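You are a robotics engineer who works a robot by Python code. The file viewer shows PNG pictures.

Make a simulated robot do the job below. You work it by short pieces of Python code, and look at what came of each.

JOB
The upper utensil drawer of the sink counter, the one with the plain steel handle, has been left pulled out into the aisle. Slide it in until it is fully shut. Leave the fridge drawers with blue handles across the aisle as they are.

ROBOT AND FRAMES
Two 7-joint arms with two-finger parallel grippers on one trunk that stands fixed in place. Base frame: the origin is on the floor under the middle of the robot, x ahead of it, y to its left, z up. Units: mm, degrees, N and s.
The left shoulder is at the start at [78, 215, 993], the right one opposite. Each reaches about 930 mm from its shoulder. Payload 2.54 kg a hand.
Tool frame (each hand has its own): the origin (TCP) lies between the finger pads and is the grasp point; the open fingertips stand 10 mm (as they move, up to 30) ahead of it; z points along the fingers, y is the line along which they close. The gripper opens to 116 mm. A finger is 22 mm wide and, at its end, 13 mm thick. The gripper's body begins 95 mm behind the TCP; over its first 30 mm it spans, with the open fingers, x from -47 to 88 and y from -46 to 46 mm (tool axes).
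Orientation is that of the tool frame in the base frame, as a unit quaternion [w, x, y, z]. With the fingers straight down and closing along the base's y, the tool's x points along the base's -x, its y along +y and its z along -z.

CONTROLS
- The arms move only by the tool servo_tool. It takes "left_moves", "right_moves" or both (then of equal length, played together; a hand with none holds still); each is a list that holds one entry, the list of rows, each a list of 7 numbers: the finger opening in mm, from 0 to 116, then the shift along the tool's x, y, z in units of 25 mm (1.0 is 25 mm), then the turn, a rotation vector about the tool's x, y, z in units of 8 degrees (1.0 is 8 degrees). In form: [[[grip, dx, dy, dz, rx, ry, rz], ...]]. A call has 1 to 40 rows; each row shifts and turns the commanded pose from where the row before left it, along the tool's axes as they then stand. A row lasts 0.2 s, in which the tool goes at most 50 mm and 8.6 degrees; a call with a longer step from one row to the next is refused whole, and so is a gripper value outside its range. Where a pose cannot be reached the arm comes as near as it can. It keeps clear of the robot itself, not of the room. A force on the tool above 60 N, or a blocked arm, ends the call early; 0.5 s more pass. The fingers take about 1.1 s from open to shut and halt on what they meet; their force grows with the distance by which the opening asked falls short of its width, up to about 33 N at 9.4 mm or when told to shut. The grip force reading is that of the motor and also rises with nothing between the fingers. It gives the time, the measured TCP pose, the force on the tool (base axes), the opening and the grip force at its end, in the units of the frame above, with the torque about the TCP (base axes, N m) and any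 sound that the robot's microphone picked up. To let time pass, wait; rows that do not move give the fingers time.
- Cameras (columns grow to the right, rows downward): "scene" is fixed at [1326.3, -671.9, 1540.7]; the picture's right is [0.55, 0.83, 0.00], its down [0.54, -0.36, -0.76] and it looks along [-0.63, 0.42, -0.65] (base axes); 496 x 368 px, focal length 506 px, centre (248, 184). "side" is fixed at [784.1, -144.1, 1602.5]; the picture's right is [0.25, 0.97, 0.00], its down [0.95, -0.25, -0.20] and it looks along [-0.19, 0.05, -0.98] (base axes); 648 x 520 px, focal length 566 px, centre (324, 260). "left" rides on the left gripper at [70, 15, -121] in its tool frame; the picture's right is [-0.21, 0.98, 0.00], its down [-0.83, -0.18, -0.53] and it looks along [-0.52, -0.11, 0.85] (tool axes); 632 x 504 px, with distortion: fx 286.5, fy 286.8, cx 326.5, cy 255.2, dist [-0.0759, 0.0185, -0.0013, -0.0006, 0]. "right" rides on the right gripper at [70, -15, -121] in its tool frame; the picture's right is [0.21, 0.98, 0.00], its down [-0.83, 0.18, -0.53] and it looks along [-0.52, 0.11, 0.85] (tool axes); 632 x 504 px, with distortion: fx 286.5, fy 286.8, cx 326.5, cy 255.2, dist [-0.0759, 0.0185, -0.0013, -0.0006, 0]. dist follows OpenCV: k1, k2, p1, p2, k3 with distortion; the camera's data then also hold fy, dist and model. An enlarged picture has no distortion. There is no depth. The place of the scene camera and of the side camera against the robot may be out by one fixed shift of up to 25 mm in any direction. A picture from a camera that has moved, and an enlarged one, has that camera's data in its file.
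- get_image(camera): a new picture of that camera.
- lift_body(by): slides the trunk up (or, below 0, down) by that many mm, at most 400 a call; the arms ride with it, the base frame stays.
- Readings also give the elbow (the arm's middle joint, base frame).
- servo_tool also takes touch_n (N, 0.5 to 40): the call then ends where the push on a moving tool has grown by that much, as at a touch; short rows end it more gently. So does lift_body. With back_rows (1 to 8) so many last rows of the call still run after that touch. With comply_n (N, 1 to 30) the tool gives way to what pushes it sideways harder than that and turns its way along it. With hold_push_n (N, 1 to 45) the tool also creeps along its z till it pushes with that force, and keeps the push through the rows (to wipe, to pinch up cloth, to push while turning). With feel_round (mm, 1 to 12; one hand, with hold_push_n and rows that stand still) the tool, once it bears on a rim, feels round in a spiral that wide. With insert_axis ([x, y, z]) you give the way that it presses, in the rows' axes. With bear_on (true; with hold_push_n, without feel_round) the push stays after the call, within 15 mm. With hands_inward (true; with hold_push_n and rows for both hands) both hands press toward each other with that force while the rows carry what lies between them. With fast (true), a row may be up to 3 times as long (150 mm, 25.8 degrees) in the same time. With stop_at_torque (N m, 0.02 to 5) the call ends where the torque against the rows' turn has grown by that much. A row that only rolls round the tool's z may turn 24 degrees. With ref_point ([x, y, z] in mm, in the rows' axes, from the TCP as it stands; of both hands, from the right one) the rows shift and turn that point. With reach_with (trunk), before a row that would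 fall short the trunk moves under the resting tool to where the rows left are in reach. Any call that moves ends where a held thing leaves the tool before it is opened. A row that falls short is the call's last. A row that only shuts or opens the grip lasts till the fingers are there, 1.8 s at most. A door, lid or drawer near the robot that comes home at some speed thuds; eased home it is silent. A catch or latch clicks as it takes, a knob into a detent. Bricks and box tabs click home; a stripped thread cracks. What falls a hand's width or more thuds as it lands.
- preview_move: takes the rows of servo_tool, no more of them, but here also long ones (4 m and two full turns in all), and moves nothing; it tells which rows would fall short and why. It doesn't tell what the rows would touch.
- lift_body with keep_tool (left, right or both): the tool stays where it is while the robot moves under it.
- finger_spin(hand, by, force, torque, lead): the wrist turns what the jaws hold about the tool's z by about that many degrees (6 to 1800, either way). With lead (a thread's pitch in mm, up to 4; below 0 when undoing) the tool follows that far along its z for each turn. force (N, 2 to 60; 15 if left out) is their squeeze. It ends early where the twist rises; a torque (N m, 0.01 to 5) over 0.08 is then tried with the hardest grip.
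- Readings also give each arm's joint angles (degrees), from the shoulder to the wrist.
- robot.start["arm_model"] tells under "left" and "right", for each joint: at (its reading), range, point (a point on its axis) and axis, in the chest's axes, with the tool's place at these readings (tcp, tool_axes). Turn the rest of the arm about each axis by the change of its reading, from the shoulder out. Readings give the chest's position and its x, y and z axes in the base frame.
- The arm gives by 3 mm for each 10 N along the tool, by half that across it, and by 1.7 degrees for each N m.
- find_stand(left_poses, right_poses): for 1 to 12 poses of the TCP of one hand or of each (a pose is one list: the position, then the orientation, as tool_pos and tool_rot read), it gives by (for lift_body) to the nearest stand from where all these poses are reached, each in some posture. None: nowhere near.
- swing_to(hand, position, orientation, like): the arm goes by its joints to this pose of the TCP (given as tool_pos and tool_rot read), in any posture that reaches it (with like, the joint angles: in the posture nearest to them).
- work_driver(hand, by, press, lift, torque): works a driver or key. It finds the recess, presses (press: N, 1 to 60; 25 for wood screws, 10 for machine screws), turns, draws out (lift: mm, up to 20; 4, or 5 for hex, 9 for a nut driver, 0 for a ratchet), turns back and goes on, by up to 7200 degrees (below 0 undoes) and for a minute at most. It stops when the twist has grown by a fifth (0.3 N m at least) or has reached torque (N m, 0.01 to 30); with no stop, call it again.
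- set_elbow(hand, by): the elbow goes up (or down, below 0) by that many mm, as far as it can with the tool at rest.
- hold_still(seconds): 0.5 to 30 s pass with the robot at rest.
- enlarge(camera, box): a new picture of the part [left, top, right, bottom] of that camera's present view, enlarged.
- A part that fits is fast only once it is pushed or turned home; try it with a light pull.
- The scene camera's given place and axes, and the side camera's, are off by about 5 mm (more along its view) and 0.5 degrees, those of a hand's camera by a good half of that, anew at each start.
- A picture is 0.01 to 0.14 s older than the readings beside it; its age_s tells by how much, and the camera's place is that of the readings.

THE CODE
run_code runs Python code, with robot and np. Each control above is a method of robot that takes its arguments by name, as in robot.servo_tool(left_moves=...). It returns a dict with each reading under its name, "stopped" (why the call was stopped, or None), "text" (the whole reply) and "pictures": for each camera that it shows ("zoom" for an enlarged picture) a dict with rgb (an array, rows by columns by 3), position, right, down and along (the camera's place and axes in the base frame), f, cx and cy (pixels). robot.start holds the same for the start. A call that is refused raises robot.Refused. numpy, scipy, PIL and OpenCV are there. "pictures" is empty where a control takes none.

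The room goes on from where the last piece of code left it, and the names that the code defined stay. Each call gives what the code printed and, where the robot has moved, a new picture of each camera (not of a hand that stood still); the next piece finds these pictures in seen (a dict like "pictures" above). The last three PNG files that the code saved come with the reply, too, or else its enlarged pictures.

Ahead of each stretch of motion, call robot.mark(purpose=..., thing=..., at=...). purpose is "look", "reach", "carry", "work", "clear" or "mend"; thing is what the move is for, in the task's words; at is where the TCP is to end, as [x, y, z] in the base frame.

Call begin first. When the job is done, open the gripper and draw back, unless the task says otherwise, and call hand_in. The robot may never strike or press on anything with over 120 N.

Request:
begin()

```text
The code runs in /workdir/runs/start0.
time: 0.0
left_tool_pos: [609.3, 122.8, 990.5]
left_tool_rot: [-0.001, 0.0, 1.0, 0.0]
left_wrist_force: [0.2, 0.5, 0.5]
left_torque: [0.01, 0.02, -0.02]
left_gripper_width: 115.9
left_grasp_force: 0.0
left_joint angles: [115.7, 25.6, -93.6, 70.4, -70.4, 104.7, -133.3]
left_elbow: [372.4, 347.5, 1134.5]
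right_tool_pos: [452.1, -391.4, 935.6]
right_tool_rot: [0.0, 0.001, 1.0, 0.0]
right_wrist_force: [-0.2, 0.3, -0.1]
right_torque: [-0.02, 0.02, -0.02]
right_gripper_width: 116.0
right_grasp_force: 0.0
right_joint angles: [-11.0, 121.3, 19.5, 105.6, -58.8, 87.7, -156.6]
right_elbow: [131.2, -509.8, 1171.8]
trunk travel left (down, up): [-230.0, 59.0]
chest position: [47.5, 0.1, 992.1]
chest axes: [[1.0, -0.0002, 0.0], [0.0002, 1.0, 0.0], [0.0, 0.0, 1.0]]
at 0 s; pictures: scene, right, left, side
```

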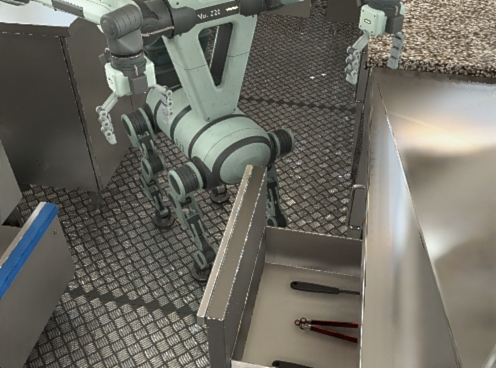

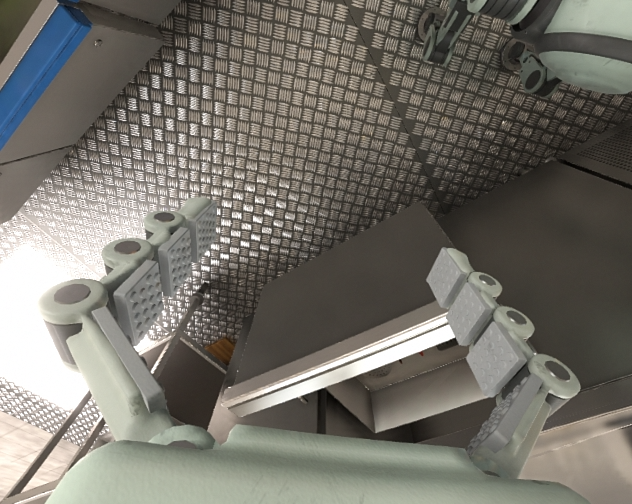

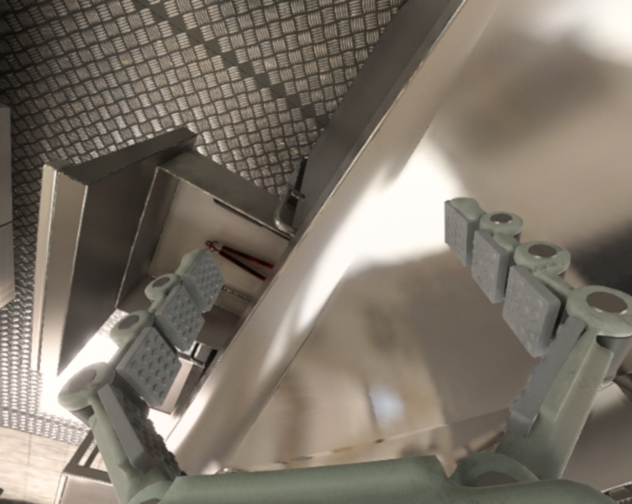

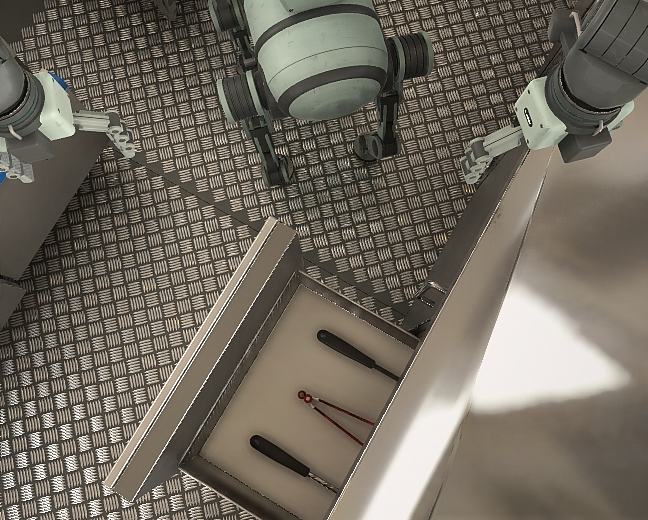

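```python
from PIL import Image
import cv2
S=robot.start
print(S.keys())
P0=S['pictures']
for k,p in P0.items():
    print(k,{a:b for a,b in p.items() if a!='rgb'})
def save(p,n): Image.fromarray(np.asarray(p['rgb']).astype('uint8')).save(n)
z1=robot.enlarge(camera='scene',box=[170,140,398,368])['pictures']['zoom']
z2=robot.enlarge(camera='side',box=[80,190,460,520])['pictures']['zoom']
z3=robot.enlarge(camera='left',box=[0,100,340,440])['pictures']['zoom']
for z in (z1,z2,z3): print({a:b for a,b in z.items() if a!='rgb'},z['rgb'].shape)
print(S['arm_model'])
```

```text
dict_keys(['stopped', 'text', 'time', 'left_tool_pos', 'left_tool_rot', 'left_wrist_force', 'left_torque', 'left_gripper_width', 'left_grasp_force', 'left_joint angles', 'left_elbow', 'right_tool_pos', 'right_tool_rot', 'right_wrist_force', 'right_torque', 'right_gripper_width', 'right_grasp_force', 'right_joint angles', 'right_elbow', 'trunk travel left (down, up)', 'chest position', 'chest axes', 'pictures', 'arm_model'])
scene {'position': array([1326.3, -671.9, 1540.7]), 'right': array([0.5525, 0.8335, 0.    ]), 'down': array([ 0.5412, -0.3587, -0.7606]), 'along': array([-0.634 ,  0.4202, -0.6492]), 'f': 505.5, 'cx': 248.0, 'cy': 184.0, 'age_s': 0.108}
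right {'position': array([ 380.9, -405.9, 1055.1]), 'right': array([-2.143e-01,  9.768e-01, -4.000e-04]), 'down': array([0.8256, 0.1813, 0.5342]), 'along': array([ 0.5219,  0.1141, -0.8454]), 'f': 286.5, 'cx': 326.5, 'cy': 255.2, 'fy': 286.8, 'dist': array([-0.0759,  0.0185, -0.0013, -0.0006,  0.    ]), 'model': 'radial', 'age_s': 0.098}
left {'position': array([ 537.6,  138.9, 1114. ]), 'right': array([ 2.156e-01,  9.765e-01, -7.000e-04]), 'down': array([ 0.8255, -0.1818,  0.5343]), 'along': array([ 0.5216, -0.1157, -0.8453]), 'f': 286.5, 'cx': 326.5, 'cy': 255.2, 'fy': 286.8, 'dist': array([-0.0759,  0.0185, -0.0013, -0.0006,  0.    ]), 'model': 'radial', 'age_s': 0.106}
side {'position': array([ 784.1, -144.1, 1602.5]), 'right': array([0.2516, 0.9678, 0.    ]), 'down': array([ 0.9481, -0.2465, -0.2009]), 'along': array([-0.1944,  0.0505, -0.9796]), 'f': 565.8, 'cx': 324.0, 'cy': 260.0, 'age_s': 0.122}
{'position': array([1326.3, -671.9, 1540.7]), 'right': array([0.5525, 0.8335, 0.    ]), 'down': array([ 0.5412, -0.3587, -0.7606]), 'along': array([-0.634 ,  0.4202, -0.6492]), 'f': 816.0, 'cx': 189.9, 'cy': 71.0, 'age_s': 0.108} (368, 496, 3)
{'position': array([ 784.1, -144.1, 1602.5]), 'right': array([0.2516, 0.9678, 0.    ]), 'down': array([ 0.9481, -0.2465, -0.2009]), 'along': array([-0.1944,  0.0505, -0.9796]), 'f': 891.6, 'cx': 409.1, 'cy': 110.3, 'age_s': 0.122} (520, 648, 3)
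{'position': array([ 537.6,  138.9, 1114. ]), 'right': array([ 2.156e-01,  9.765e-01, -7.000e-04]), 'down': array([ 0.8255, -0.1818,  0.5343]), 'along': array([ 0.5216, -0.1157, -0.8453]), 'f': 392.8, 'cx': 488.9, 'cy': 228.4, 'age_s': 0.106} (504, 632, 3)
{'left': {'at': [115.68, 25.64, -93.56, 70.44, -70.41, 104.72, -133.35], 'range': [[-66.0, 170.0], [-23.0, 147.0], [-147.0, 147.0], [2.0, 144.0], [-164.0, 164.0], [-115.0, 115.0], [-172.0, 172.0]], 'point': [[30.0, 150.6, 0.0], [30.0, 215.0, 0.0], [115.3, 260.4, 41.0], [322.7, 348.5, 139.3], [407.5, 286.2, 173.5], [561.0, 123.6, 232.3], [561.1, 123.6, 177.3]], 'axis': [[0.0, -1.0, 0.0], [-0.4333, 0.0, 0.9013], [-0.8125, -0.4328, -0.3906], [0.4082, 0.056, -0.9112], [-0.6642, 0.703, -0.2543], [0.7269, 0.6867, -0.0001], [-0.0001, 0.0002, 1.0]], 'slides': [False, False, False, False, False, False, False], 'tcp': [561.1, 123.6, -2.7], 'tool_axes': [[-1.0, -0.0005, -0.0001], [-0.0005, 1.0, -0.0002], [0.0001, -0.0002, -1.0]]}, 'right': {'at': [-10.98, 121.28, 19.47, 105.56, -58.77, 87.67, -156.65], 'range': [[-66.0, 170.0], [-23.0, 147.0], [-147.0, 147.0], [2.0, 144.0], [-164.0, 164.0], [-115.0, 115.0], [-172.0, 172.0]], 'point': [[30.0, -150.6, 0.0], [30.0, -215.0, 0.0], [40.4, -304.7, 53.5], [84.2, -510.7, 180.4], [191.2, -483.1, 186.4], [403.3, -391.5, 177.0], [403.3, -391.5, 122.0]], 'axis': [[0.0, -1.0, 0.0], [-0.9817, 0.0, 0.1904], [0.0989, -0.8546, 0.5098], [-0.1737, 0.4896, 0.8545], [0.9174, 0.396, -0.0404], [-0.3963, 0.9181, 0.0002], [0.0001, 0.0002, -1.0]], 'slides': [False, False, False, False, False, False, False], 'tcp': [403.3, -391.5, -57.9], 'tool_axes': [[-1.0, 0.0, -0.0001], [0.0, 1.0, 0.0002], [0.0001, 0.0002, -1.0]]}}
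at 0 s; pictures: 002_zoom.png, 003_zoom.png, 004_zoom.png
```

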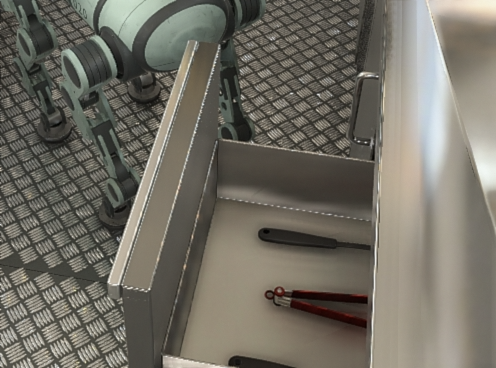

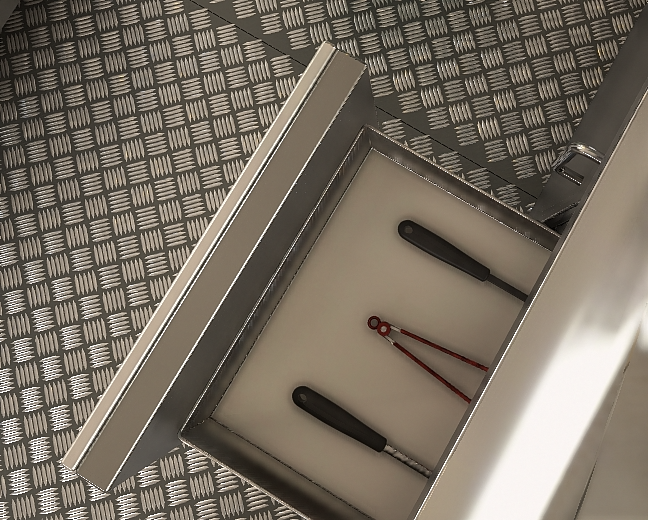

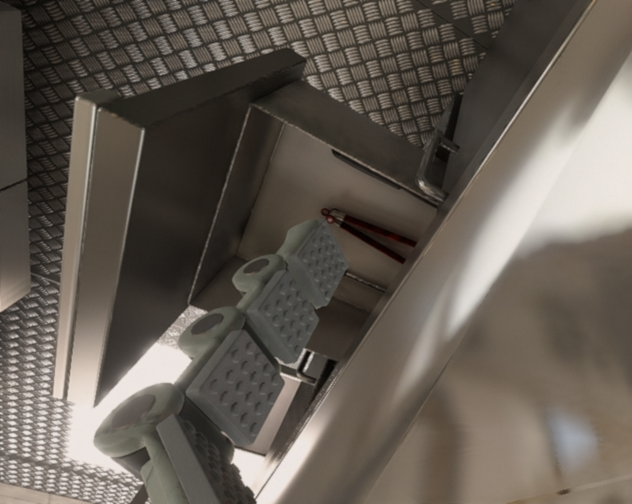

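```python
def ray(p,u,v):
    x=(u-p['cx'])/p['f']; y=(v-p['cy'])/p.get('fy',p['f'])
    if 'dist' in p:
        K=np.array([[p['f'],0,p['cx']],[0,p['fy'],p['cy']],[0,0,1]])
        x,y=cv2.undistortPoints(np.array([[[u,v]]],float),K,np.array(p['dist']))[0,0]
    d=np.array(p['along'])+x*np.array(p['right'])+y*np.array(p['down'])
    return np.array(p['position'],float),d/np.linalg.norm(d)
def tri(*obs):
    A=np.zeros((3,3));b=np.zeros(3);rs=[]
    for p,u,v in obs:
        o,d=ray(p,u,v);M=np.eye(3)-np.outer(d,d);A+=M;b+=M@o;rs.append((o,M))
    X=np.linalg.solve(A,b)
    return X.round(1),[round(float(np.linalg.norm(M@(X-o))),1) for o,M in rs]
def atz(p,u,v,z):
    o,d=ray(p,u,v);return (o+d*(z-o[2])/d[2]).round(1)
def proj(p,X):
    d=np.array(X,float)-p['position'];c=np.array([d@p['right'],d@p['down'],d@p['along']])
    if 'dist' in p:
        K=np.array([[p['f'],0,p['cx']],[0,p['fy'],p['cy']],[0,0,1]])
        return cv2.projectPoints(c[None],np.zeros(3),np.zeros(3),K,np.array(p['dist']))[0][0,0]
    return np.array([p['cx']+p['f']*c[0]/c[2],p['cy']+p['f']*c[1]/c[2]])
print('near back top',tri((z1,220,44),(z2,366,66),(z3,144,128)))
print('near front top',tri((z1,190,41),(z2,326,42),(z3,77,97)))
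print('far back top',tri((z1,150,291),(z2,106,491),(z3,94,406)))
print('far front top',tri((z1,108,285),(z2,62,462),(z3,55,397)))
print('box near corner',tri((z1,217,141),(z2,367,127),(z3,251,105)))
print('box far corner',tri((z1,164,356),(z2,181,436),(z3,190,303)))
za=robot.enlarge(camera='scene',box=[180,270,290,368])['pictures']['zoom']
zb=robot.enlarge(camera='scene',box=[300,50,450,260])['pictures']['zoom']
zc=robot.enlarge(camera='side',box=[380,230,520,370])['pictures']['zoom']
```

```text
near back top (array([ 579.8, -133.4,  815.2]), [9.4, 2.8, 9.2])
near front top (array([ 549. , -164.1,  815.6]), [10.2, 3.5, 9.9])
far back top (array([ 877.4, -432.8,  813. ]), [9.2, 4.1, 11.2])
far front top (array([ 847.4, -464.3,  813.8]), [8.4, 5.0, 9.4])
box near corner (array([ 603.2, -149.7,  647.5]), [9.2, 6.2, 10.6])
box far corner (array([ 864.8, -410.7,  645.8]), [8.4, 5.6, 11.0])
at 0 s; pictures: 005_zoom.png, 006_zoom.png, 007_zoom.png
```

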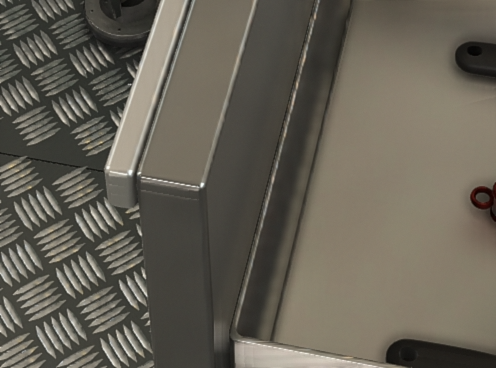

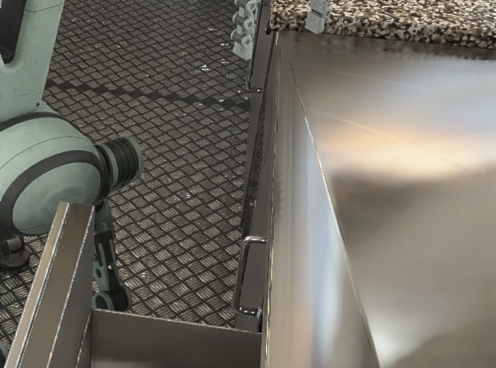

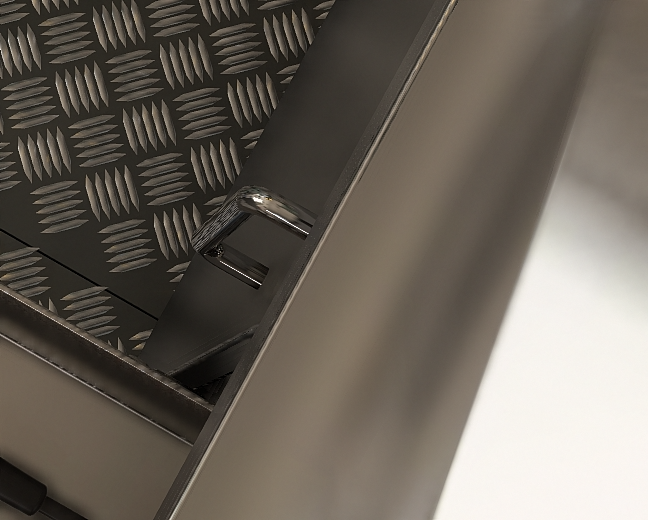

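```python
z4=robot.enlarge(camera='right',box=[190,180,500,440])['pictures']['zoom']
z5=robot.enlarge(camera='right',box=[380,120,632,460])['pictures']['zoom']
z6=robot.enlarge(camera='left',box=[220,100,400,280])['pictures']['zoom']
```

```text
at 0 s; pictures: 008_zoom.png, 009_zoom.png, 010_zoom.png
```

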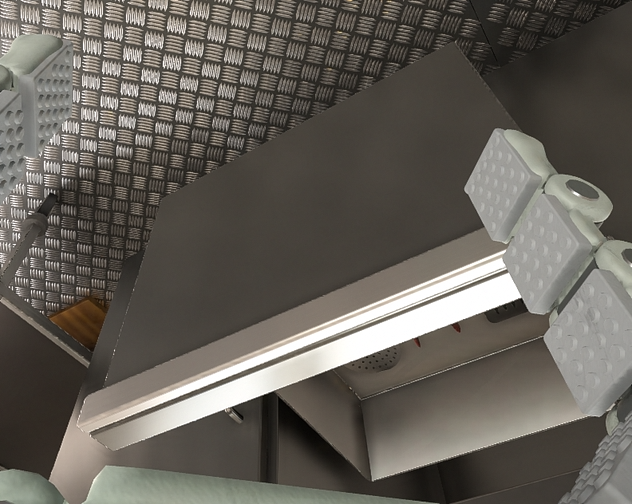

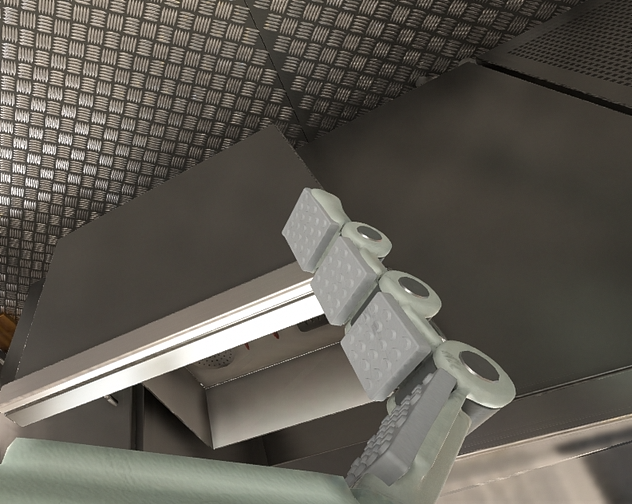

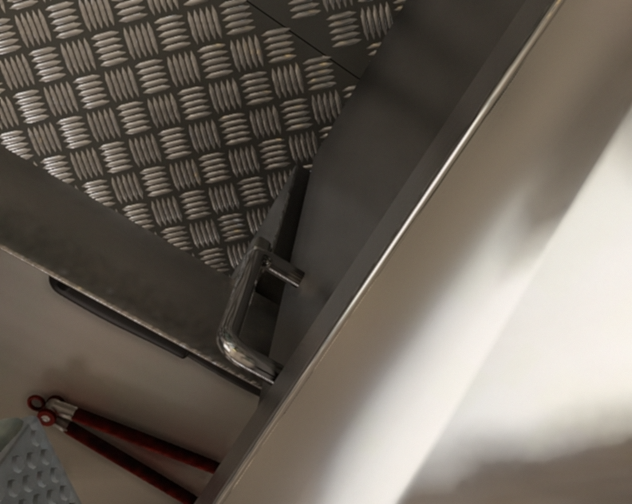

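```python
from scipy.optimize import least_squares
obs={
'nbt':[(z1,220,44),(z2,366,66),(z3,144,128)],
'nft':[(z1,190,41),(z2,326,42),(z3,77,97)],
'fbt':[(z1,150,291),(z2,106,491),(z3,94,406),(z4,112,451)],
'fft':[(z1,108,285),(z2,62,462),(z3,55,397),(z4,79,424)],
'bn':[(z1,217,141),(z2,367,127),(z3,251,105)],
'bf':[(z1,164,356),(z2,181,436),(z3,190,303)],
'ring':[(z1,269,294),(z2,374,322),(z3,325,212)],
'hfoot':[(zc,264,277),(z6,302,278),(zb,259,313)],
}
fixed=lambda p: p['position'][2]>1500
def sh(p,s):
    if not fixed(p): return p
    q=dict(p);q['position']=p['position']+s;return q
def res(x):
    s=x[:3];r=[]
    for i,(k,o) in enumerate(obs.items()):
        X=x[3+3*i:6+3*i]
        for p,u,v in o:
            oo,d=ray(sh(p,s),u,v); r+=list(np.cross(d,X-oo))
    return np.array(r+list(s*0.1))
x0=np.concatenate([np.zeros(3)]+[tri(*o)[0] for o in obs.values()])
R=least_squares(res,x0);s=R.x[:3];print(s,np.abs(R.fun).max())
pts={}
for k,o in obs.items():
    pts[k],e=tri(*[(sh(p,s),u,v) for p,u,v in o]);print(k,pts[k],e)
print('hand only',tri((z3,94,406),(z4,112,451)),tri((z3,55,397),(z4,79,424)))
print('bottom near front', tri((z3,289,47),(z4,456,41)))
t=pts['fft']-pts['nft']+pts['fbt']-pts['nbt'];t[2]=0;t/=np.linalg.norm(t);n=np.array([-t[1],t[0],0]);print(t,n)
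for k in pts: print(k,pts[k]@t,pts[k]@n,pts[k][2])
# counter edge
for z in (850,880,900,920):
    print(z,[ (round(atz(sh(p,s),u,v,z)@t),round(atz(sh(p,s),u,v,z)@n)) for p,u,v in [(z2,646,85),(z2,424,518),(z1,379,5),(z1,372,360),(z6,560,3),(z6,215,500),(zb,277,40)]])
```

```text
[ -2.94870433 -17.45675426  10.50913574] 5.220063612360178
nbt [ 574.6 -145.2  813.9] [3.7, 4.1, 0.5]
nft [ 543.4 -176.6  814. ] [4.0, 3.6, 0.5]
fbt [ 875.4 -447.2  811.7] [3.3, 2.9, 2.4, 3.3]
fft [ 844.6 -478.6  811.1] [1.4, 3.8, 5.0, 6.1]
bn [ 598.2 -160.9  645. ] [2.8, 2.6, 1.1]
bf [ 862.9 -424.6  644.4] [2.4, 1.6, 0.8]
ring [ 805.3 -209.2  528. ] [1.9, 2.4, 0.6]
hfoot [714.3  59.2 615. ] [4.4, 1.4, 4.5]
hand only (array([ 873.3, -446.4,  812.2]), [2.6, 2.6]) (array([ 844.3, -476.6,  811.2]), [5.3, 5.3])
bottom near front (array([ 554.8, -163.2,  489.9]), [0.4, 0.4])
[ 0.70593316 -0.70827846  0.        ] [0.70827846 0.70593316 0.        ]
nbt 508.47122682032517 304.47530523153017 813.9
nft 508.68605564981124 260.2107161272131 814.0
fbt 934.716015566962 304.3336495404716 811.7
fft 935.213217661406 260.35237181827165 811.1
bn 536.2512212009287 310.1075261268463 645.0
bf 909.8847579474166 311.43425831942596 644.4
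ring 716.6598285234471 422.69542247431906 528.0
hfoot 462.3179733449907 547.7145438293385 615.0
850 [(406, 528), (811, 539), (417, 527), (991, 536), (263, 536), (482, 534), (64, 534)]
880 [(416, 524), (806, 535), (460, 524), (1010, 533), (265, 530), (459, 527), (122, 531)]
900 [(423, 522), (802, 532), (488, 522), (1022, 530), (266, 525), (444, 523), (161, 528)]
920 [(430, 519), (798, 530), (517, 520), (1034, 528), (268, 521), (429, 519), (199, 526)]
at 0 s; pictures: none, as the robot has not moved
```

```python
from scipy.spatial.transform import Rotation as Ro, Slerp
tn=lambda X:(round(float(np.dot(X,t)),1),round(float(np.dot(X,n)),1),round(float(X[2]),1))
W=lambda a,b,z:a*t+b*n+np.array([0,0,z])
X,e=tri((sh(P0['scene'],s),57,205),(P0['right'],88,8));print('blue',X,e,tn(X))
for u,v in [(57,205),(0,292)]: print(tn(atz(sh(P0['scene'],s),u,v,X[2])))
def at_t(p,u,v,a):
    o,d=ray(p,u,v);return o+d*(a-o@t)/(d@t)
print('lower drawer', [tn(at_t(z6,u,v,508)) for u,v in [(297,167),(310,171),(256,238),(280,300)]])
print('face', [tn(at_t(z4,u,v,a)) for u,v,a in [(456,41,508),(160,199,935),(106,388,935),(84,398,935)]])
def Rq(q): return Ro.from_quat([q[1],q[2],q[3],q[0]])
def qR(R): q=R.as_quat();return [q[3],q[0],q[1],q[2]]
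def orient(az,dip):
    a=np.radians(az);d=np.radians(dip)
    z=np.array([np.cos(a)*np.cos(d),np.sin(a)*np.cos(d),-np.sin(d)]);y=np.array([-np.sin(a),np.cos(a),0]);x=np.cross(y,z)
    return Ro.from_matrix(np.c_[x,y,z])
def rows_from(p0,R0,poses):
    rows=[];p=np.array(p0,float);R=R0
    for g,pp,RR in poses:
        rows.append([float(g)]+list(R.inv().apply(pp-p)/25)+list(np.degrees((R.inv()*RR).as_rotvec())/8));p=pp;R=RR
    return [[float(v) for v in r] for r in rows]
p0=np.array(S['right_tool_pos']);R0=Rq(S['right_tool_rot']);print(tn(p0))
for az,dip,tt in [(45,35,680),(35,35,700),(30,35,720),(45,45,660)]:
    R1=orient(az,dip)
    r=rows_from(p0,R0,[(0,W(tt,215,745),R1),(0,W(tt,380,745),R1),(0,W(tt,535,745),R1)])
    print(az,dip,tt,np.degrees((R0.inv()*R1).magnitude()),robot.preview_move(right_moves=[r])['text'])
```

```text
blue [ 375.  -591.9  772.6] [9.3, 9.3] (684.0, -152.2, 772.6)
(687.0, -140.8, 772.6)
(932.3, -129.9, 772.6)
lower drawer [(508.0, 533.7, 184.8), (508.0, 549.9, 167.2), (508.0, 517.1, 467.5), (508.0, 549.7, 559.6)]
face [(508.0, 270.8, 502.8), (935.0, 276.3, 485.5), (935.0, 280.0, 762.1), (935.0, 260.0, 782.5)]
(596.4, 43.9, 935.6)
45 35 680 70.00014870441757 right hand would fall short: row 1, 2, 3 (row 1: joint 7 at its end (1 is at the shoulder); short by 145.0 mm and 38.0 degrees; another posture of the arm reaches the last pose; with reach_with the robot looks for a place from which the rows are in reach)
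35 35 700 64.50809691896305 right hand would fall short: row 1, 2, 3 (row 1: joint 7 at its end (1 is at the shoulder); short by 114.0 mm and 26.0 degrees; another posture of the arm reaches the last pose; with reach_with the robot looks for a place from which the rows are in reach)
30 35 720 62.13572671474945 right hand would fall short: row 1, 2, 3 (row 1: joint 7 at its end (1 is at the shoulder); short by 101.0 mm and 22.0 degrees; another posture of the arm reaches the last pose; with reach_with the robot looks for a place from which the rows are in reach)
45 45 660 62.87724181433963 right hand would fall short: row 1, 2, 3 (row 1: joint 7 at its end (1 is at the shoulder); short by 129.0 mm and 31.0 degrees; another posture of the arm reaches the last pose; with reach_with the robot looks for a place from which the rows are in reach)
at 0 s; pictures: scene, side
```

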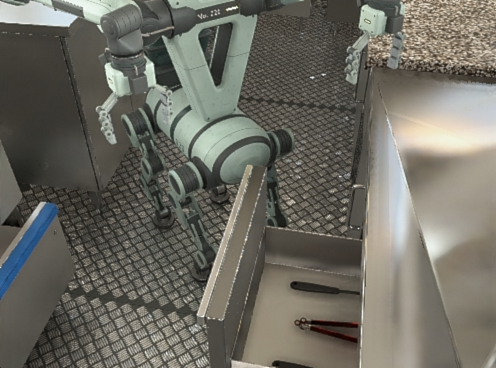

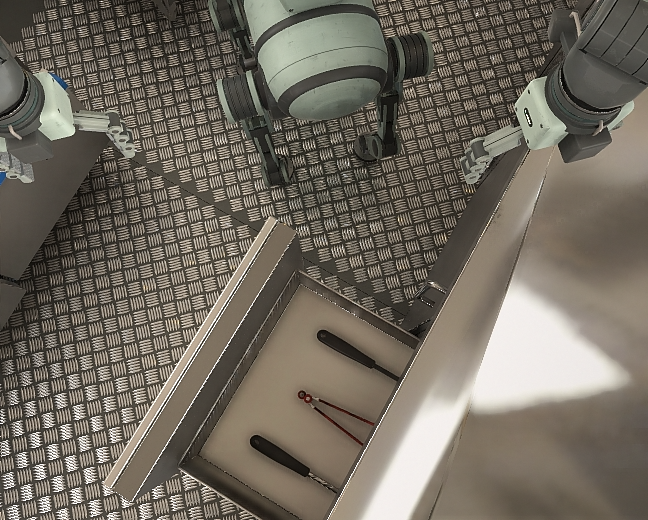

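```python
M=S['arm_model']['right'];C=np.array(S['chest position'])
def fk(q):
    T=np.eye(4);ps=[]
    for i in range(7):
        pt=np.array(M['point'][i]);ps.append(T[:3,:3]@pt+T[:3,3]+C)
        Rr=Ro.from_rotvec(np.array(M['axis'][i])*np.radians(q[i]-M['at'][i])).as_matrix()
        A=np.eye(4);A[:3,:3]=Rr;A[:3,3]=pt-Rr@pt;T=T@A
    return T[:3,:3]@np.array(M['tcp'])+T[:3,3]+C,Ro.from_matrix(T[:3,:3]@np.array(M['tool_axes']).T),ps
lo,hi=np.array(M['range']).T
def ik(p,R,q0):
    def f(q):
        pp,RR,_=fk(q);return np.r_[pp-p,300*(RR*R.inv()).as_rotvec(),0.05*(q-q0)]
    r=least_squares(f,np.clip(q0,lo+.1,hi-.1),bounds=(lo,hi));return r.x,np.linalg.norm(r.fun[:6])
q00=np.array(S['right_joint angles'])
for az,dip,roll,tt in [(45,35,45,680),(45,35,-45,680),(45,35,60,680),(45,35,90,680),(35,35,60,700),(35,30,90,700),(40,35,90,690)]:
    R1=orient(az,dip)*Ro.from_euler('z',roll,degrees=True)
    sl=Slerp([0,1],Ro.concatenate([R0,R1]));pa=W(tt,215,745)
    poses=[(0,p0+(pa-p0)*u,sl(u)) for u in np.linspace(0,1,11)[1:]]+[(0,W(tt,b,745),R1) for b in np.linspace(215,515,8)[1:]]
    q=q00.copy();out=[]
    for g,p,Rr in poses:
        q,e=ik(p,Rr,q);out.append((q.round(),round(e,1)))
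    print(az,dip,roll,tt,'turn',round(np.degrees((R0.inv()*R1).magnitude())),'x',tn(R1.apply([100,0,0])),out[9],out[-1])
    print('   ',robot.preview_move(right_moves=[rows_from(p0,R0,poses)])['text'])
```

```text
45 35 45 680 turn 55 x (-70.6, -40.7, -57.9) (array([ -66.,  106.,   46.,  103.,  -60.,   20., -172.]), np.float64(41.7)) (array([ -66.,  147.,   40.,   82.,  -31.,    7., -172.]), np.float64(98.9))
    right hand would fall short: row 9, 10, 14, 15, 16, 17 (row 9: joint 1, 7 at its end (1 is at the shoulder); short by 28.0 mm and 6.0 degrees; another posture of the arm reaches the last pose; with reach_with the robot looks for a place from which the rows are in reach)
45 35 -45 680 turn 102 x (70.8, -40.4, -57.9) (array([ -53.,  119.,   18.,   94., -164.,  -24., -150.]), np.float64(0.0)) (array([ -66.,  147.,   36.,   80., -161.,  -11., -132.]), np.float64(94.1))
    right hand would fall short: row 4, 5, 6, 7, 8, 9, 10, 11, 12, 13, 14, 15, 16, 17 (row 4: joint 7 at its end (1 is at the shoulder); short by 25.0 mm and 10.0 degrees; another posture of the arm reaches the last pose; with reach_with the robot looks for a place from which the rows are in reach)
45 35 60 680 turn 57 x (-86.6, -28.8, -41.0) (array([ -66.,  106.,   46.,   99.,  -45.,   23., -172.]), np.float64(26.7)) (array([ -66.,  147.,   39.,   81.,  -16.,    9., -172.]), np.float64(96.8))
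    right hand would fall short: row 10, 12, 13, 14, 15, 16, 17 (row 10: joint 1, 7 at its end (1 is at the shoulder); short by 28.0 mm and 6.0 degrees; another posture of the arm reaches the last pose; with reach_with the robot looks for a place from which the rows are in reach)
45 35 90 680 turn 70 x (-100.0, -0.2, -0.0) (array([ -66.,  109.,   41.,   94.,  -20.,   25., -168.]), np.float64(0.0)) (array([ -66.,  147.,   36.,   80.,   14.,   11., -172.]), np.float64(94.2))
    right hand would fall short: row 12, 13, 14, 15, 16, 17 (row 12: joint 1, 7 at its end (1 is at the shoulder); short by 33.0 mm and 1.0 degrees; another posture of the arm reaches the last pose; with reach_with the robot looks for a place from which the rows are in reach)
35 35 60 700 turn 60 x (-90.2, -13.4, -41.0) (array([ -66.,  108.,   42.,   97.,  -41.,   15., -172.]), np.float64(4.4)) (array([ -66.,  147.,   37.,   81.,  -11.,    4., -172.]), np.float64(94.0))
    right hand would fall short: row 11, 13, 14, 15, 16, 17 (row 11: joint 1, 7 at its end (1 is at the shoulder); short by 42.0 mm and 1.0 degrees; another posture of the arm reaches the last pose; with reach_with the robot looks for a place from which the rows are in reach)
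35 30 90 700 turn 80 x (-98.5, 17.2, -0.0) (array([ -66.,  107.,   39.,   97.,  -11.,   13., -172.]), np.float64(4.3)) (array([ -66.,  147.,   37.,   80.,   20.,    3., -172.]), np.float64(95.2))
    right hand would fall short: row 10, 11, 12, 13, 14, 15, 16, 17 (row 10: joint 1, 7 at its end (1 is at the shoulder); short by 3.0 mm and 1.0 degrees; another posture of the arm reaches the last pose; with reach_with the robot looks for a place from which the rows are in reach)
40 35 90 690 turn 73 x (-99.6, 8.6, -0.0) (array([ -66.,  109.,   41.,   95.,  -25.,   20., -160.]), np.float64(0.1)) (array([ -66.,  147.,   36.,   80.,   16.,    8., -172.]), np.float64(93.5))
    right hand would fall short: row 12, 13, 14, 15, 16, 17 (row 12: joint 1, 7 at its end (1 is at the shoulder); short by 11.0 mm and 0.0 degrees; another posture of the arm reaches the last pose; with reach_with the robot looks for a place from which the rows are in reach)
at 0 s; pictures: scene, side
```

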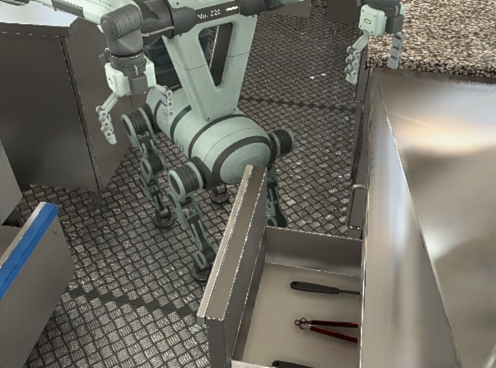

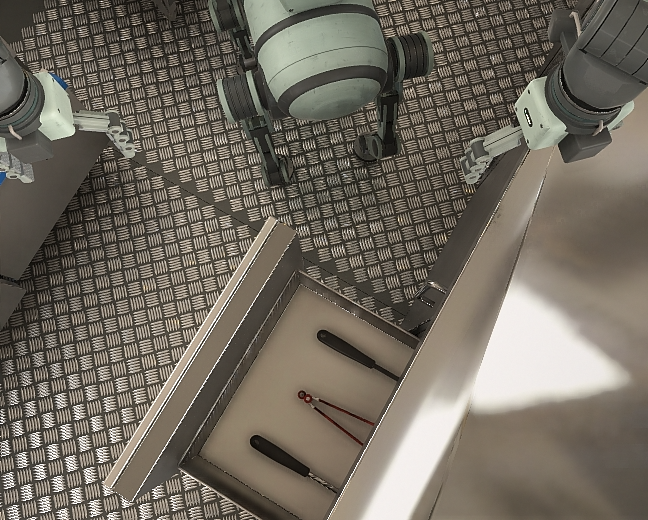

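```python
sc=sh(P0['scene'],s)
for nm,u,v,z in [('foot',97,208,0),('bot',100,192,150),('top',68,37,850),('top',68,37,900),('topL',0,33,850),('fridge up',0,140,850),('fridge',22,195,600)]:
    X=atz(sc,u,v,z);print(nm,X,tn(X))
def ikf(p,R,q0,w=0.05):
    def f(q):
        pp,RR,_=fk(q);return np.r_[pp-p,300*(RR*R.inv()).as_rotvec(),w*(q-q0)]
    r=least_squares(f,np.clip(q0,lo+.1,hi-.1),bounds=(lo,hi),max_nfev=40);return r.x,np.linalg.norm(r.fun[:6])
cands=[]
import time;t0=time.time()
for az,dip in [(40,30)]:
  for roll in (0,45,90,135,180):
    R1=orient(az,dip)*Ro.from_euler('z',roll,degrees=True)
    pa=W(680,150,790)
    for seed in ([-11,50,0,110,-60,30,-100],[0,65,-20,110,-20,30,-156],[-10,35,10,110,-60,30,-150],[30,60,-40,110,-40,30,-150]):
        q,e=ikf(pa,R1,np.array(seed,float))
        if e>1: continue
        path=[fk(q00+(q-q00)*u) for u in np.linspace(0,1,11)]
        dev=max(np.linalg.norm(np.cross(P[0]-p0,(pa-p0)/np.linalg.norm(pa-p0))) for P in path)
        qq=q
        for b in (250,380,505): qq,e=ikf(W(680,b,755),R1,qq)
        print(roll,q.round(),'dev',round(dev),'elbow',path[-1][2][3].round(),'end',qq.round(),round(e,1))
        cands.append((roll,q,R1))
print(time.time()-t0)
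```

```text
foot [-427.1 -340.3    0. ] (-60.5, -542.7, 0.0)
bot [-344.8 -328.1  150. ] (-11.0, -475.8, 150.0)
top [-295.5 -316.3  850. ] (15.4, -432.6, 850.0)
top [-180.  -342.9  900. ] (115.8, -369.6, 900.0)
topL [-449.2 -492.6  850. ] (31.8, -665.9, 850.0)
fridge up [ 178.1 -638.2  850. ] (577.8, -324.4, 850.0)
fridge [  81.4 -632.6  600. ] (505.5, -388.9, 600.0)
0 [ -29.  121.  -11.  102. -138.  -30. -127.] dev 126 elbow [ 179. -517. 1137.] end [ -66.  147.   35.   81. -125.   -9. -120.] 77.5
0 [ -34.  133.  -17.  102. -117.  -40. -141.] dev 101 elbow [ 223. -476. 1176.] end [ -66.  147.   35.   81. -125.   -9. -120.] 77.5
0 [ -30.  124.  -13.  102. -131.  -32. -132.] dev 118 elbow [ 191. -507. 1149.] end [ -66.  147.   35.   81. -125.   -9. -120.] 77.5
0 [ -32.  129.  -15.  102. -122.  -37. -138.] dev 108 elbow [ 209. -490. 1166.] end [ -66.  147.   35.   81. -125.   -9. -120.] 77.5
90 [  -2.   70.    5.  102.  -72.   47. -133.] dev 21 elbow [  94. -545.  875.] end [  54.   21.  -33.   60. -112.   49. -123.] 0.0
90 [   9.   87.  -20.  102.  -48.   32. -147.] dev 11 elbow [ 100. -564.  968.] end [  60.   27.  -49.   60. -101.   41. -120.] 0.0
90 [  -2.   70.    5.  102.  -72.   47. -134.] dev 21 elbow [  93. -545.  876.] end [  54.   21.  -33.   60. -112.   49. -123.] 0.0
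90 [  29.   88.  -41.  102.  -45.   31. -149.] dev 27 elbow [ 102. -564.  978.] end [  65.   30.  -61.   60.  -92.   36. -119.] 0.0
135 [ -3.  76.   1. 102. -66.  42. -91.] dev 15 elbow [  93. -554.  904.] end [  55.   23.  -36.   60. -110.   47.  -77.] 0.0
135 [  11.   87.  -23.  102.  -47.   32. -102.] dev 13 elbow [ 101. -564.  971.] end [  60.   28.  -50.   60. -100.   41.  -75.] 0.0
135 [ -30.   95.   13.  102.  -31.   27. -114.] dev 48 elbow [ 111. -563. 1011.] end [ -66.  147.   35.   81.   55.    9. -165.] 77.6
135 [  30.   88.  -42.  102.  -45.   31. -104.] dev 28 elbow [ 102. -564.  979.] end [ 65.  31. -62.  60. -91.  35. -74.] 0.0
180 [-28.  95.  11. 102. -30.  27. -70.] dev 48 elbow [ 112. -563. 1014.] end [ -66.  147.   35.   81.   55.    9. -120.] 77.6
180 [ -25.  109.   -4.  102.   10.   24. -103.] dev 84 elbow [ 142. -547. 1085.] end [ -66.  147.   35.   81.   55.    9. -120.] 77.6
180 [-25.  98.   6. 102. -23.  25. -76.] dev 51 elbow [ 117. -561. 1028.] end [ -66.  147.   35.   81.   55.    9. -120.] 77.6
180 [ 31.  88. -44. 102. -44.  31. -59.] dev 29 elbow [ 102. -564.  979.] end [ 66.  31. -63.  60. -90.  35. -29.] 0.0
1.783599615097046
at 0 s; pictures: none, as the robot has not moved
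```

```python
R1=orient(42,30)*Ro.from_euler('z',90,degrees=True)
pb=W(685,225,745); pa=p0+(pb-p0)*0.62
q,e=ikf(pa,R1,np.array([0,62,0,105,-72,47,-133.]))
print(q.round(),e)
path=[fk(q00+(q-q00)*u) for u in np.linspace(0,1,7)]
for P in path: print(tn(P[0]),'elbow',tn(P[2][3]),'wrist',tn(P[2][5]))
ok=e<1 and q[1]<80 and all(tn(P[0])[1]<175 and P[2][3][2]>820 for P in path)
print(ok)
if ok:
    robot.mark(purpose='reach',thing='upper utensil drawer',at=[float(v) for v in pb])
    r=robot.swing_to(hand='right',position=[float(v) for v in pa],orientation=[float(v) for v in qR(R1)],like=[float(v) for v in q])
    print(r['text'])
    pc=np.array(r['right_tool_pos']);Rc=Rq(r['right_tool_rot'])
    poses=[(0,pc+(pb-pc)*u,R1) for u in np.linspace(0,1,8)[1:]]+[(0,W(685,b,745),R1) for b in np.linspace(225,510,12)[1:]]
    print(robot.preview_move(right_moves=[rows_from(pc,Rc,poses)])['text'])
```

```text
[  -4.   70.   10.  107.  -75.   50. -128.] 0.020172594655960847
(595.3, 43.0, 934.2) elbow (454.6, -267.1, 1172.6) wrist (595.2, 43.2, 1169.1)
(611.5, 54.4, 907.7) elbow (464.1, -292.8, 1127.7) wrist (615.7, 12.1, 1138.7)
(624.8, 69.5, 883.3) elbow (469.4, -312.3, 1079.2) wrist (631.1, -13.4, 1103.0)
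(635.4, 87.8, 861.6) elbow (470.4, -325.2, 1028.4) wrist (641.4, -32.6, 1063.2)
(643.2, 108.7, 843.2) elbow (467.3, -331.1, 976.4) wrist (646.4, -44.8, 1020.9)
(648.5, 131.7, 828.3) elbow (460.0, -329.8, 924.5) wrist (646.3, -49.6, 977.6)
(651.3, 156.2, 817.4) elbow (448.8, -321.4, 873.9) wrist (641.0, -46.9, 934.9)
True
time: 2.5
left_tool_pos: [609.2, 122.9, 990.7]
left_tool_rot: [-0.001, 0.0, 1.0, 0.0]
left_wrist_force: [-0.7, -0.8, 0.2]
left_torque: [-0.02, -0.02, -0.01]
left_gripper_width: 115.9
left_grasp_force: 0.0
left_joint angles: [115.7, 25.6, -93.5, 70.4, -70.4, 104.8, -133.4]
left_elbow: [372.4, 347.5, 1134.5]
right_tool_pos: [570.0, -350.7, 816.8]
right_tool_rot: [0.204, 0.352, 0.791, 0.458]
right_wrist_force: [0.0, 0.9, -0.2]
right_torque: [0.01, 0.0, 0.04]
right_gripper_width: 116.0
right_grasp_force: 0.0
right_joint angles: [-4.1, 69.3, 10.7, 107.6, -75.1, 50.2, -128.1]
right_elbow: [88.9, -542.9, 870.0]
trunk travel left (down, up): [-230.0, 59.0]
chest position: [47.4, 0.2, 991.7]
chest axes: [[1.0, 0.0, 0.0002], [0.0, 1.0, -0.0001], [-0.0002, 0.0001, 1.0]]
every row is in reach
at 2 s; pictures: scene, right, side
```

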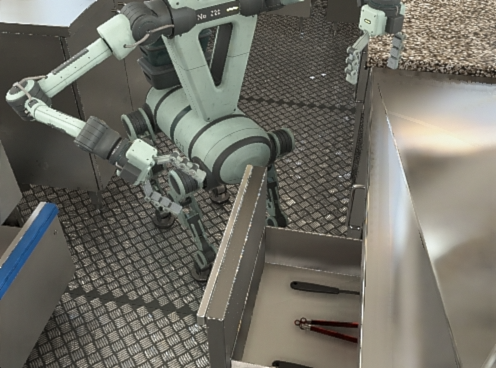

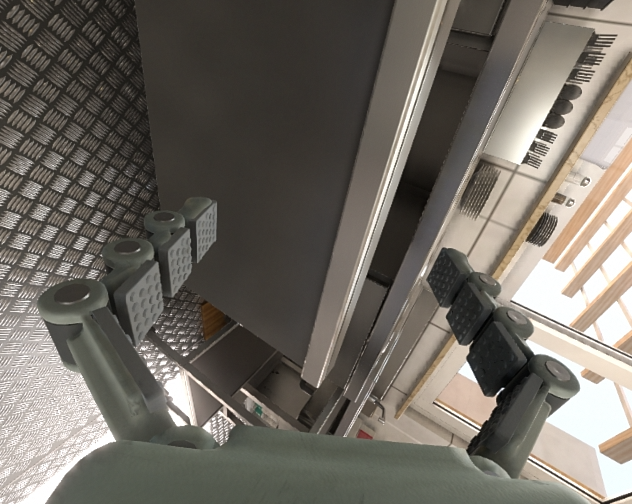

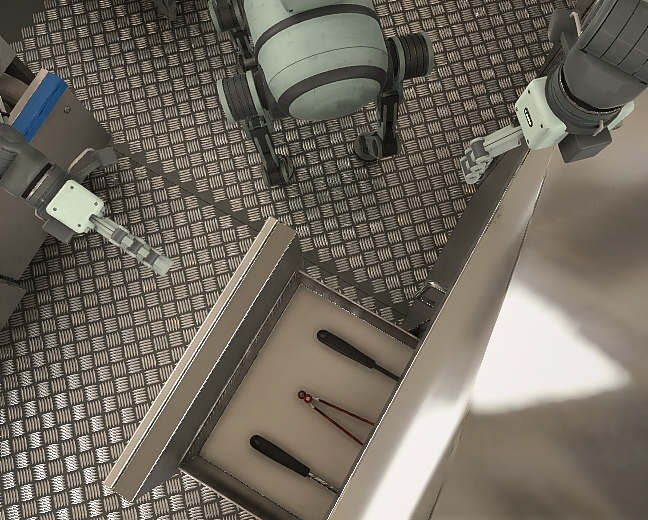

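```python
H1=seen['right']
def at_n(p,u,v,a):
    o,d=ray(p,u,v);return o+d*(a-o@n)/(d@n)
print('handle lower edge',[tn(at_n(H1,u,v,260)) for u,v in [(394,5),(351,200),(301,377)]])
def cur(r): return np.array(r['right_tool_pos']),Rq(r['right_tool_rot'])
def rep(r): print(r['stopped'],'| pos',tn(r['right_tool_pos']),'F',tn(r['right_wrist_force']),'grip',r['right_gripper_width'],r['right_joint angles'],[l for l in r['text'].split('\n') if 'sound' in l.lower() or 'micro' in l.lower()])
pc,Rc=cur(r)
robot.mark(purpose='reach',thing='upper utensil drawer',at=[float(v) for v in W(685,246,745)])
poses=[(0,pc+(pb-pc)*u,R1) for u in np.linspace(0,1,8)[1:]]
r=robot.servo_tool(right_moves=[rows_from(pc,Rc,poses)]);rep(r)
if not r['stopped']:
    r=robot.servo_tool(right_moves=[rows_from(pb,R1,[(0,W(685,b,745),R1) for b in np.linspace(225,270,10)[1:]])],touch_n=3);rep(r)
```

```text
handle lower edge [(537.8, 260.0, 780.0), (669.0, 260.0, 784.3), (940.8, 260.0, 778.5)]
None | pos (685.2, 226.5, 744.1) F (-0.4, -0.1, -0.2) grip 0.0 [18.9, 57.2, -13.4, 93.7, -84.1, 49.8, -132.7] []
stopped in row 6 (right hand): the force on the tool changed by as much as was asked; the commanded pose now lies on the row's line, as far along as the tool got | pos (685.5, 246.5, 745.4) F (0.8, -0.2, 0.0) grip 0.0 [22.6, 55.2, -16.2, 92.7, -86.9, 49.9, -130.7] []
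at 6 s; pictures: scene, right, side
```

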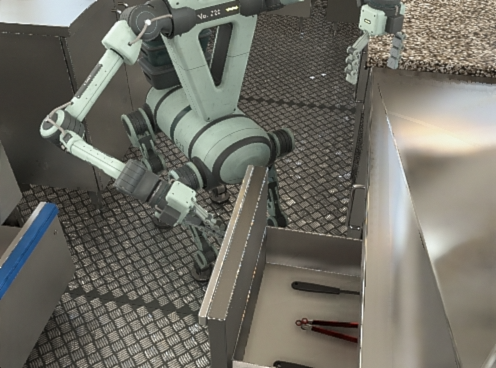

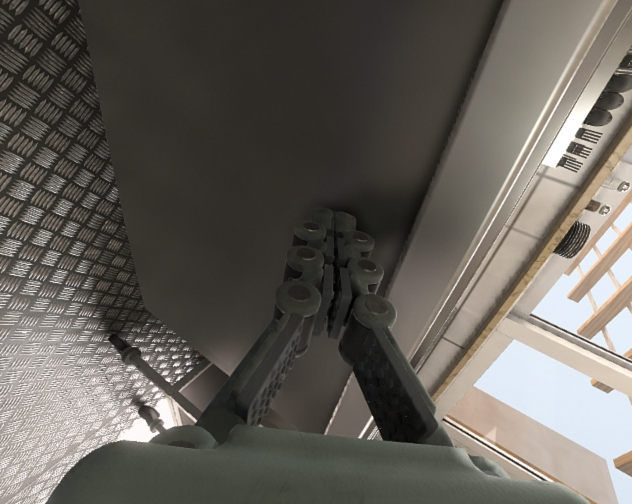

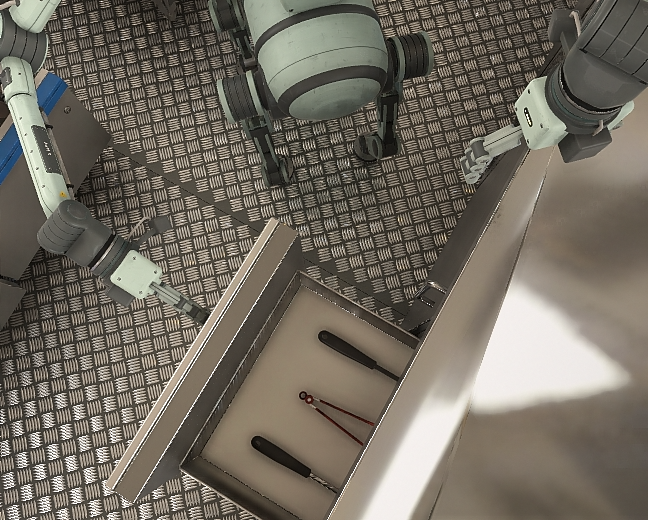

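```python
pc,Rc=cur(r)
robot.mark(purpose='work',thing='upper utensil drawer',at=[float(v) for v in W(685,490,745)])
steps=np.array([4,8,12,15,16,16,16,16,16,16,16,16,14,12,9,6.])
poses=[(0,pc+n*d,R1) for d in np.cumsum(steps)]
r=robot.servo_tool(right_moves=[rows_from(pc,R1,poses)]);rep(r)
if not r['stopped'] and np.linalg.norm(r['right_wrist_force'])<15:
    pe=poses[-1][1]
    r=robot.servo_tool(right_moves=[rows_from(pe,R1,[(0,pe+n*d,R1) for d in np.cumsum([5,5,5,4,4]+[3]*10)])],touch_n=15);rep(r)
print(r['text'])
```

```text
None | pos (684.8, 453.2, 745.1) F (0.9, -2.8, -0.4) grip 0.0 [50.2, 29.4, -34.1, 67.3, -104.6, 49.4, -125.1] []
None | pos (685.4, 506.8, 746.1) F (-0.6, -5.2, -0.8) grip 0.0 [56.4, 21.8, -36.3, 55.5, -105.2, 47.7, -128.5] []
time: 13.1
left_tool_pos: [609.0, 122.5, 990.8]
left_tool_rot: [-0.001, 0.0, 1.0, 0.0]
left_wrist_force: [0.0, 0.0, 0.3]
left_torque: [0.02, -0.02, -0.01]
left_gripper_width: 115.9
left_grasp_force: 0.0
left_joint angles: [115.7, 25.6, -93.5, 70.4, -70.4, 104.8, -133.4]
left_elbow: [372.4, 347.5, 1134.5]
right_tool_pos: [842.8, -127.7, 746.1]
right_tool_rot: [0.203, 0.353, 0.792, 0.455]
right_wrist_force: [-4.1, -3.3, -0.8]
right_torque: [0.0, 0.03, 0.08]
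right_gripper_width: 0.0
right_grasp_force: 27.6
right_joint angles: [56.4, 21.8, -36.3, 55.5, -105.2, 47.7, -128.5]
right_elbow: [358.5, -333.2, 822.7]
right joints allow a turn about the tool's z of: [330.0, -40.0]
trunk travel left (down, up): [-229.0, 60.0]
chest position: [47.2, -0.1, 991.7]
chest axes: [[1.0, 0.0, 0.0004], [0.0, 1.0, 0.0003], [-0.0004, -0.0003, 1.0]]
heard: thud
at 13 s; pictures: scene, right, side
```

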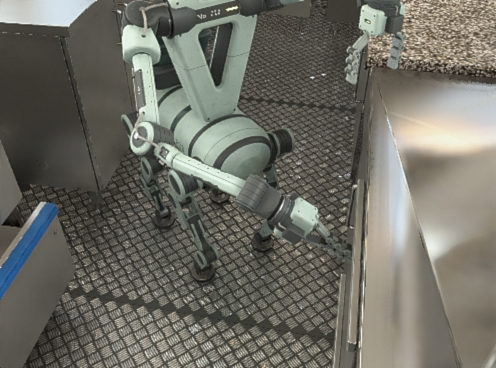

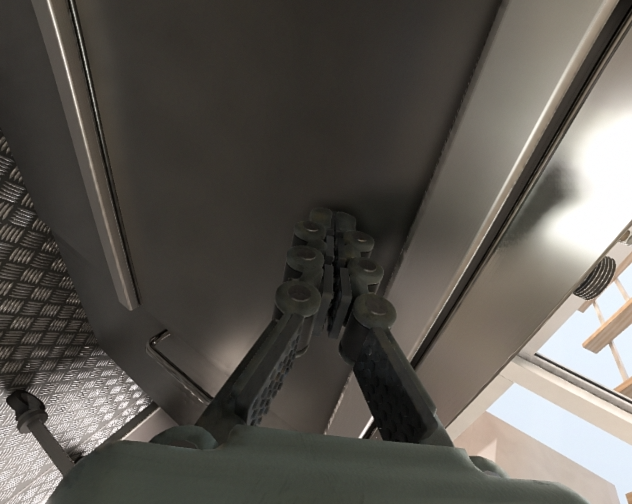

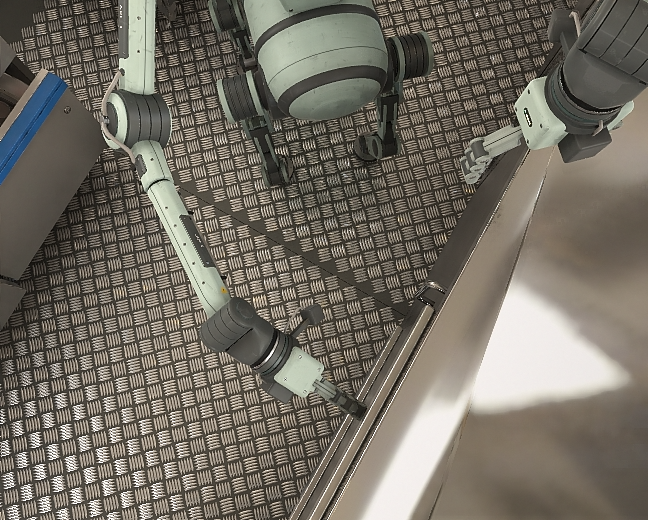

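```python
H2=seen['right']
e1=robot.enlarge(camera='side',box=[350,260,480,390])['pictures']['zoom']
e2=robot.enlarge(camera='left',box=[200,110,380,330])['pictures']['zoom']
e3=robot.enlarge(camera='scene',box=[290,160,420,368])['pictures']['zoom']
```

```text
at 13 s; pictures: 033_zoom.png, 034_zoom.png, 035_zoom.png
```

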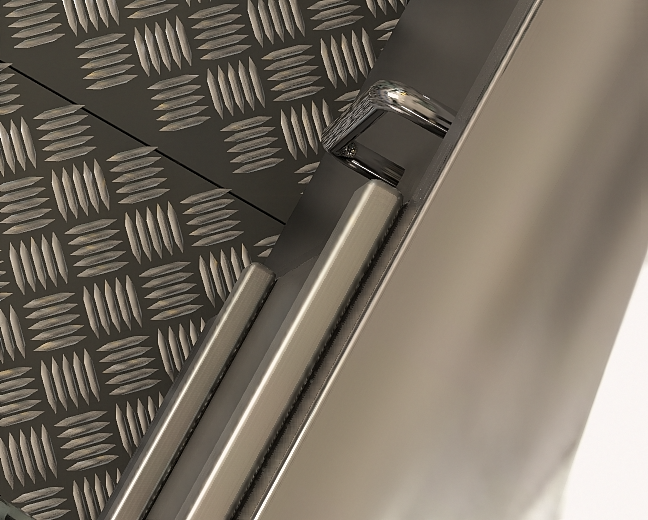

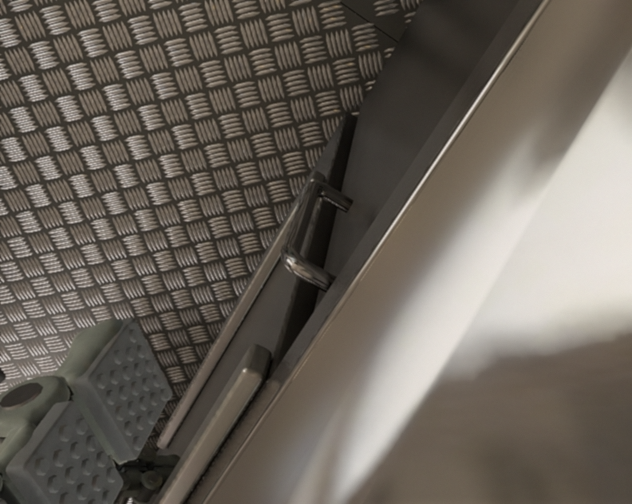

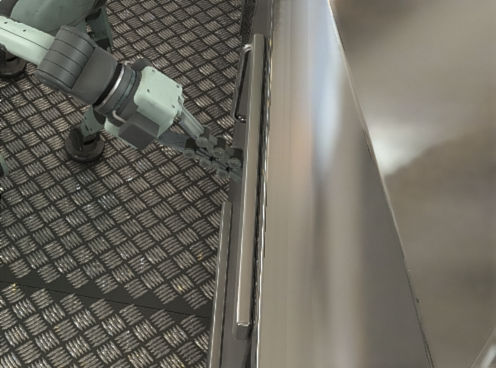

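```python
for nm,o in [('upper',[(e1,372,181),(e2,251,345),(e3,254,35)]),('lower',[(e1,253,262),(e2,312,173),(e3,224,203)])]:
    X,e=tri(*[(sh(p,s),u,v) for p,u,v in o]);print(nm,tn(X),e)
pc,Rc=cur(r)
robot.mark(purpose='work',thing='upper utensil drawer',at=[float(v) for v in pc+3*n])
r=robot.servo_tool(right_moves=[rows_from(pc,R1,[(0,pc+n*d,R1) for d in np.cumsum([1.5]*8)])],touch_n=10);rep(r)
print(r['text'].split('\n')[-1])
```

```text
upper (502.2, 517.4, 803.5) [3.0, 2.6, 3.9]
lower (506.6, 517.7, 474.5) [2.5, 1.9, 4.2]
stopped in row 4 (right hand): the force on the tool changed by as much as was asked; the commanded pose now lies on the row's line, as far along as the tool got | pos (685.4, 506.8, 745.9) F (-0.3, -5.1, 0.8) grip 0.0 [56.3, 21.8, -36.2, 55.4, -104.9, 47.7, -128.8] []
stopped in row 4 (right hand): the force on the tool changed by as much as was asked; the commanded pose now lies on the row's line, as far along as the tool got
at 14 s; pictures: scene, side
```

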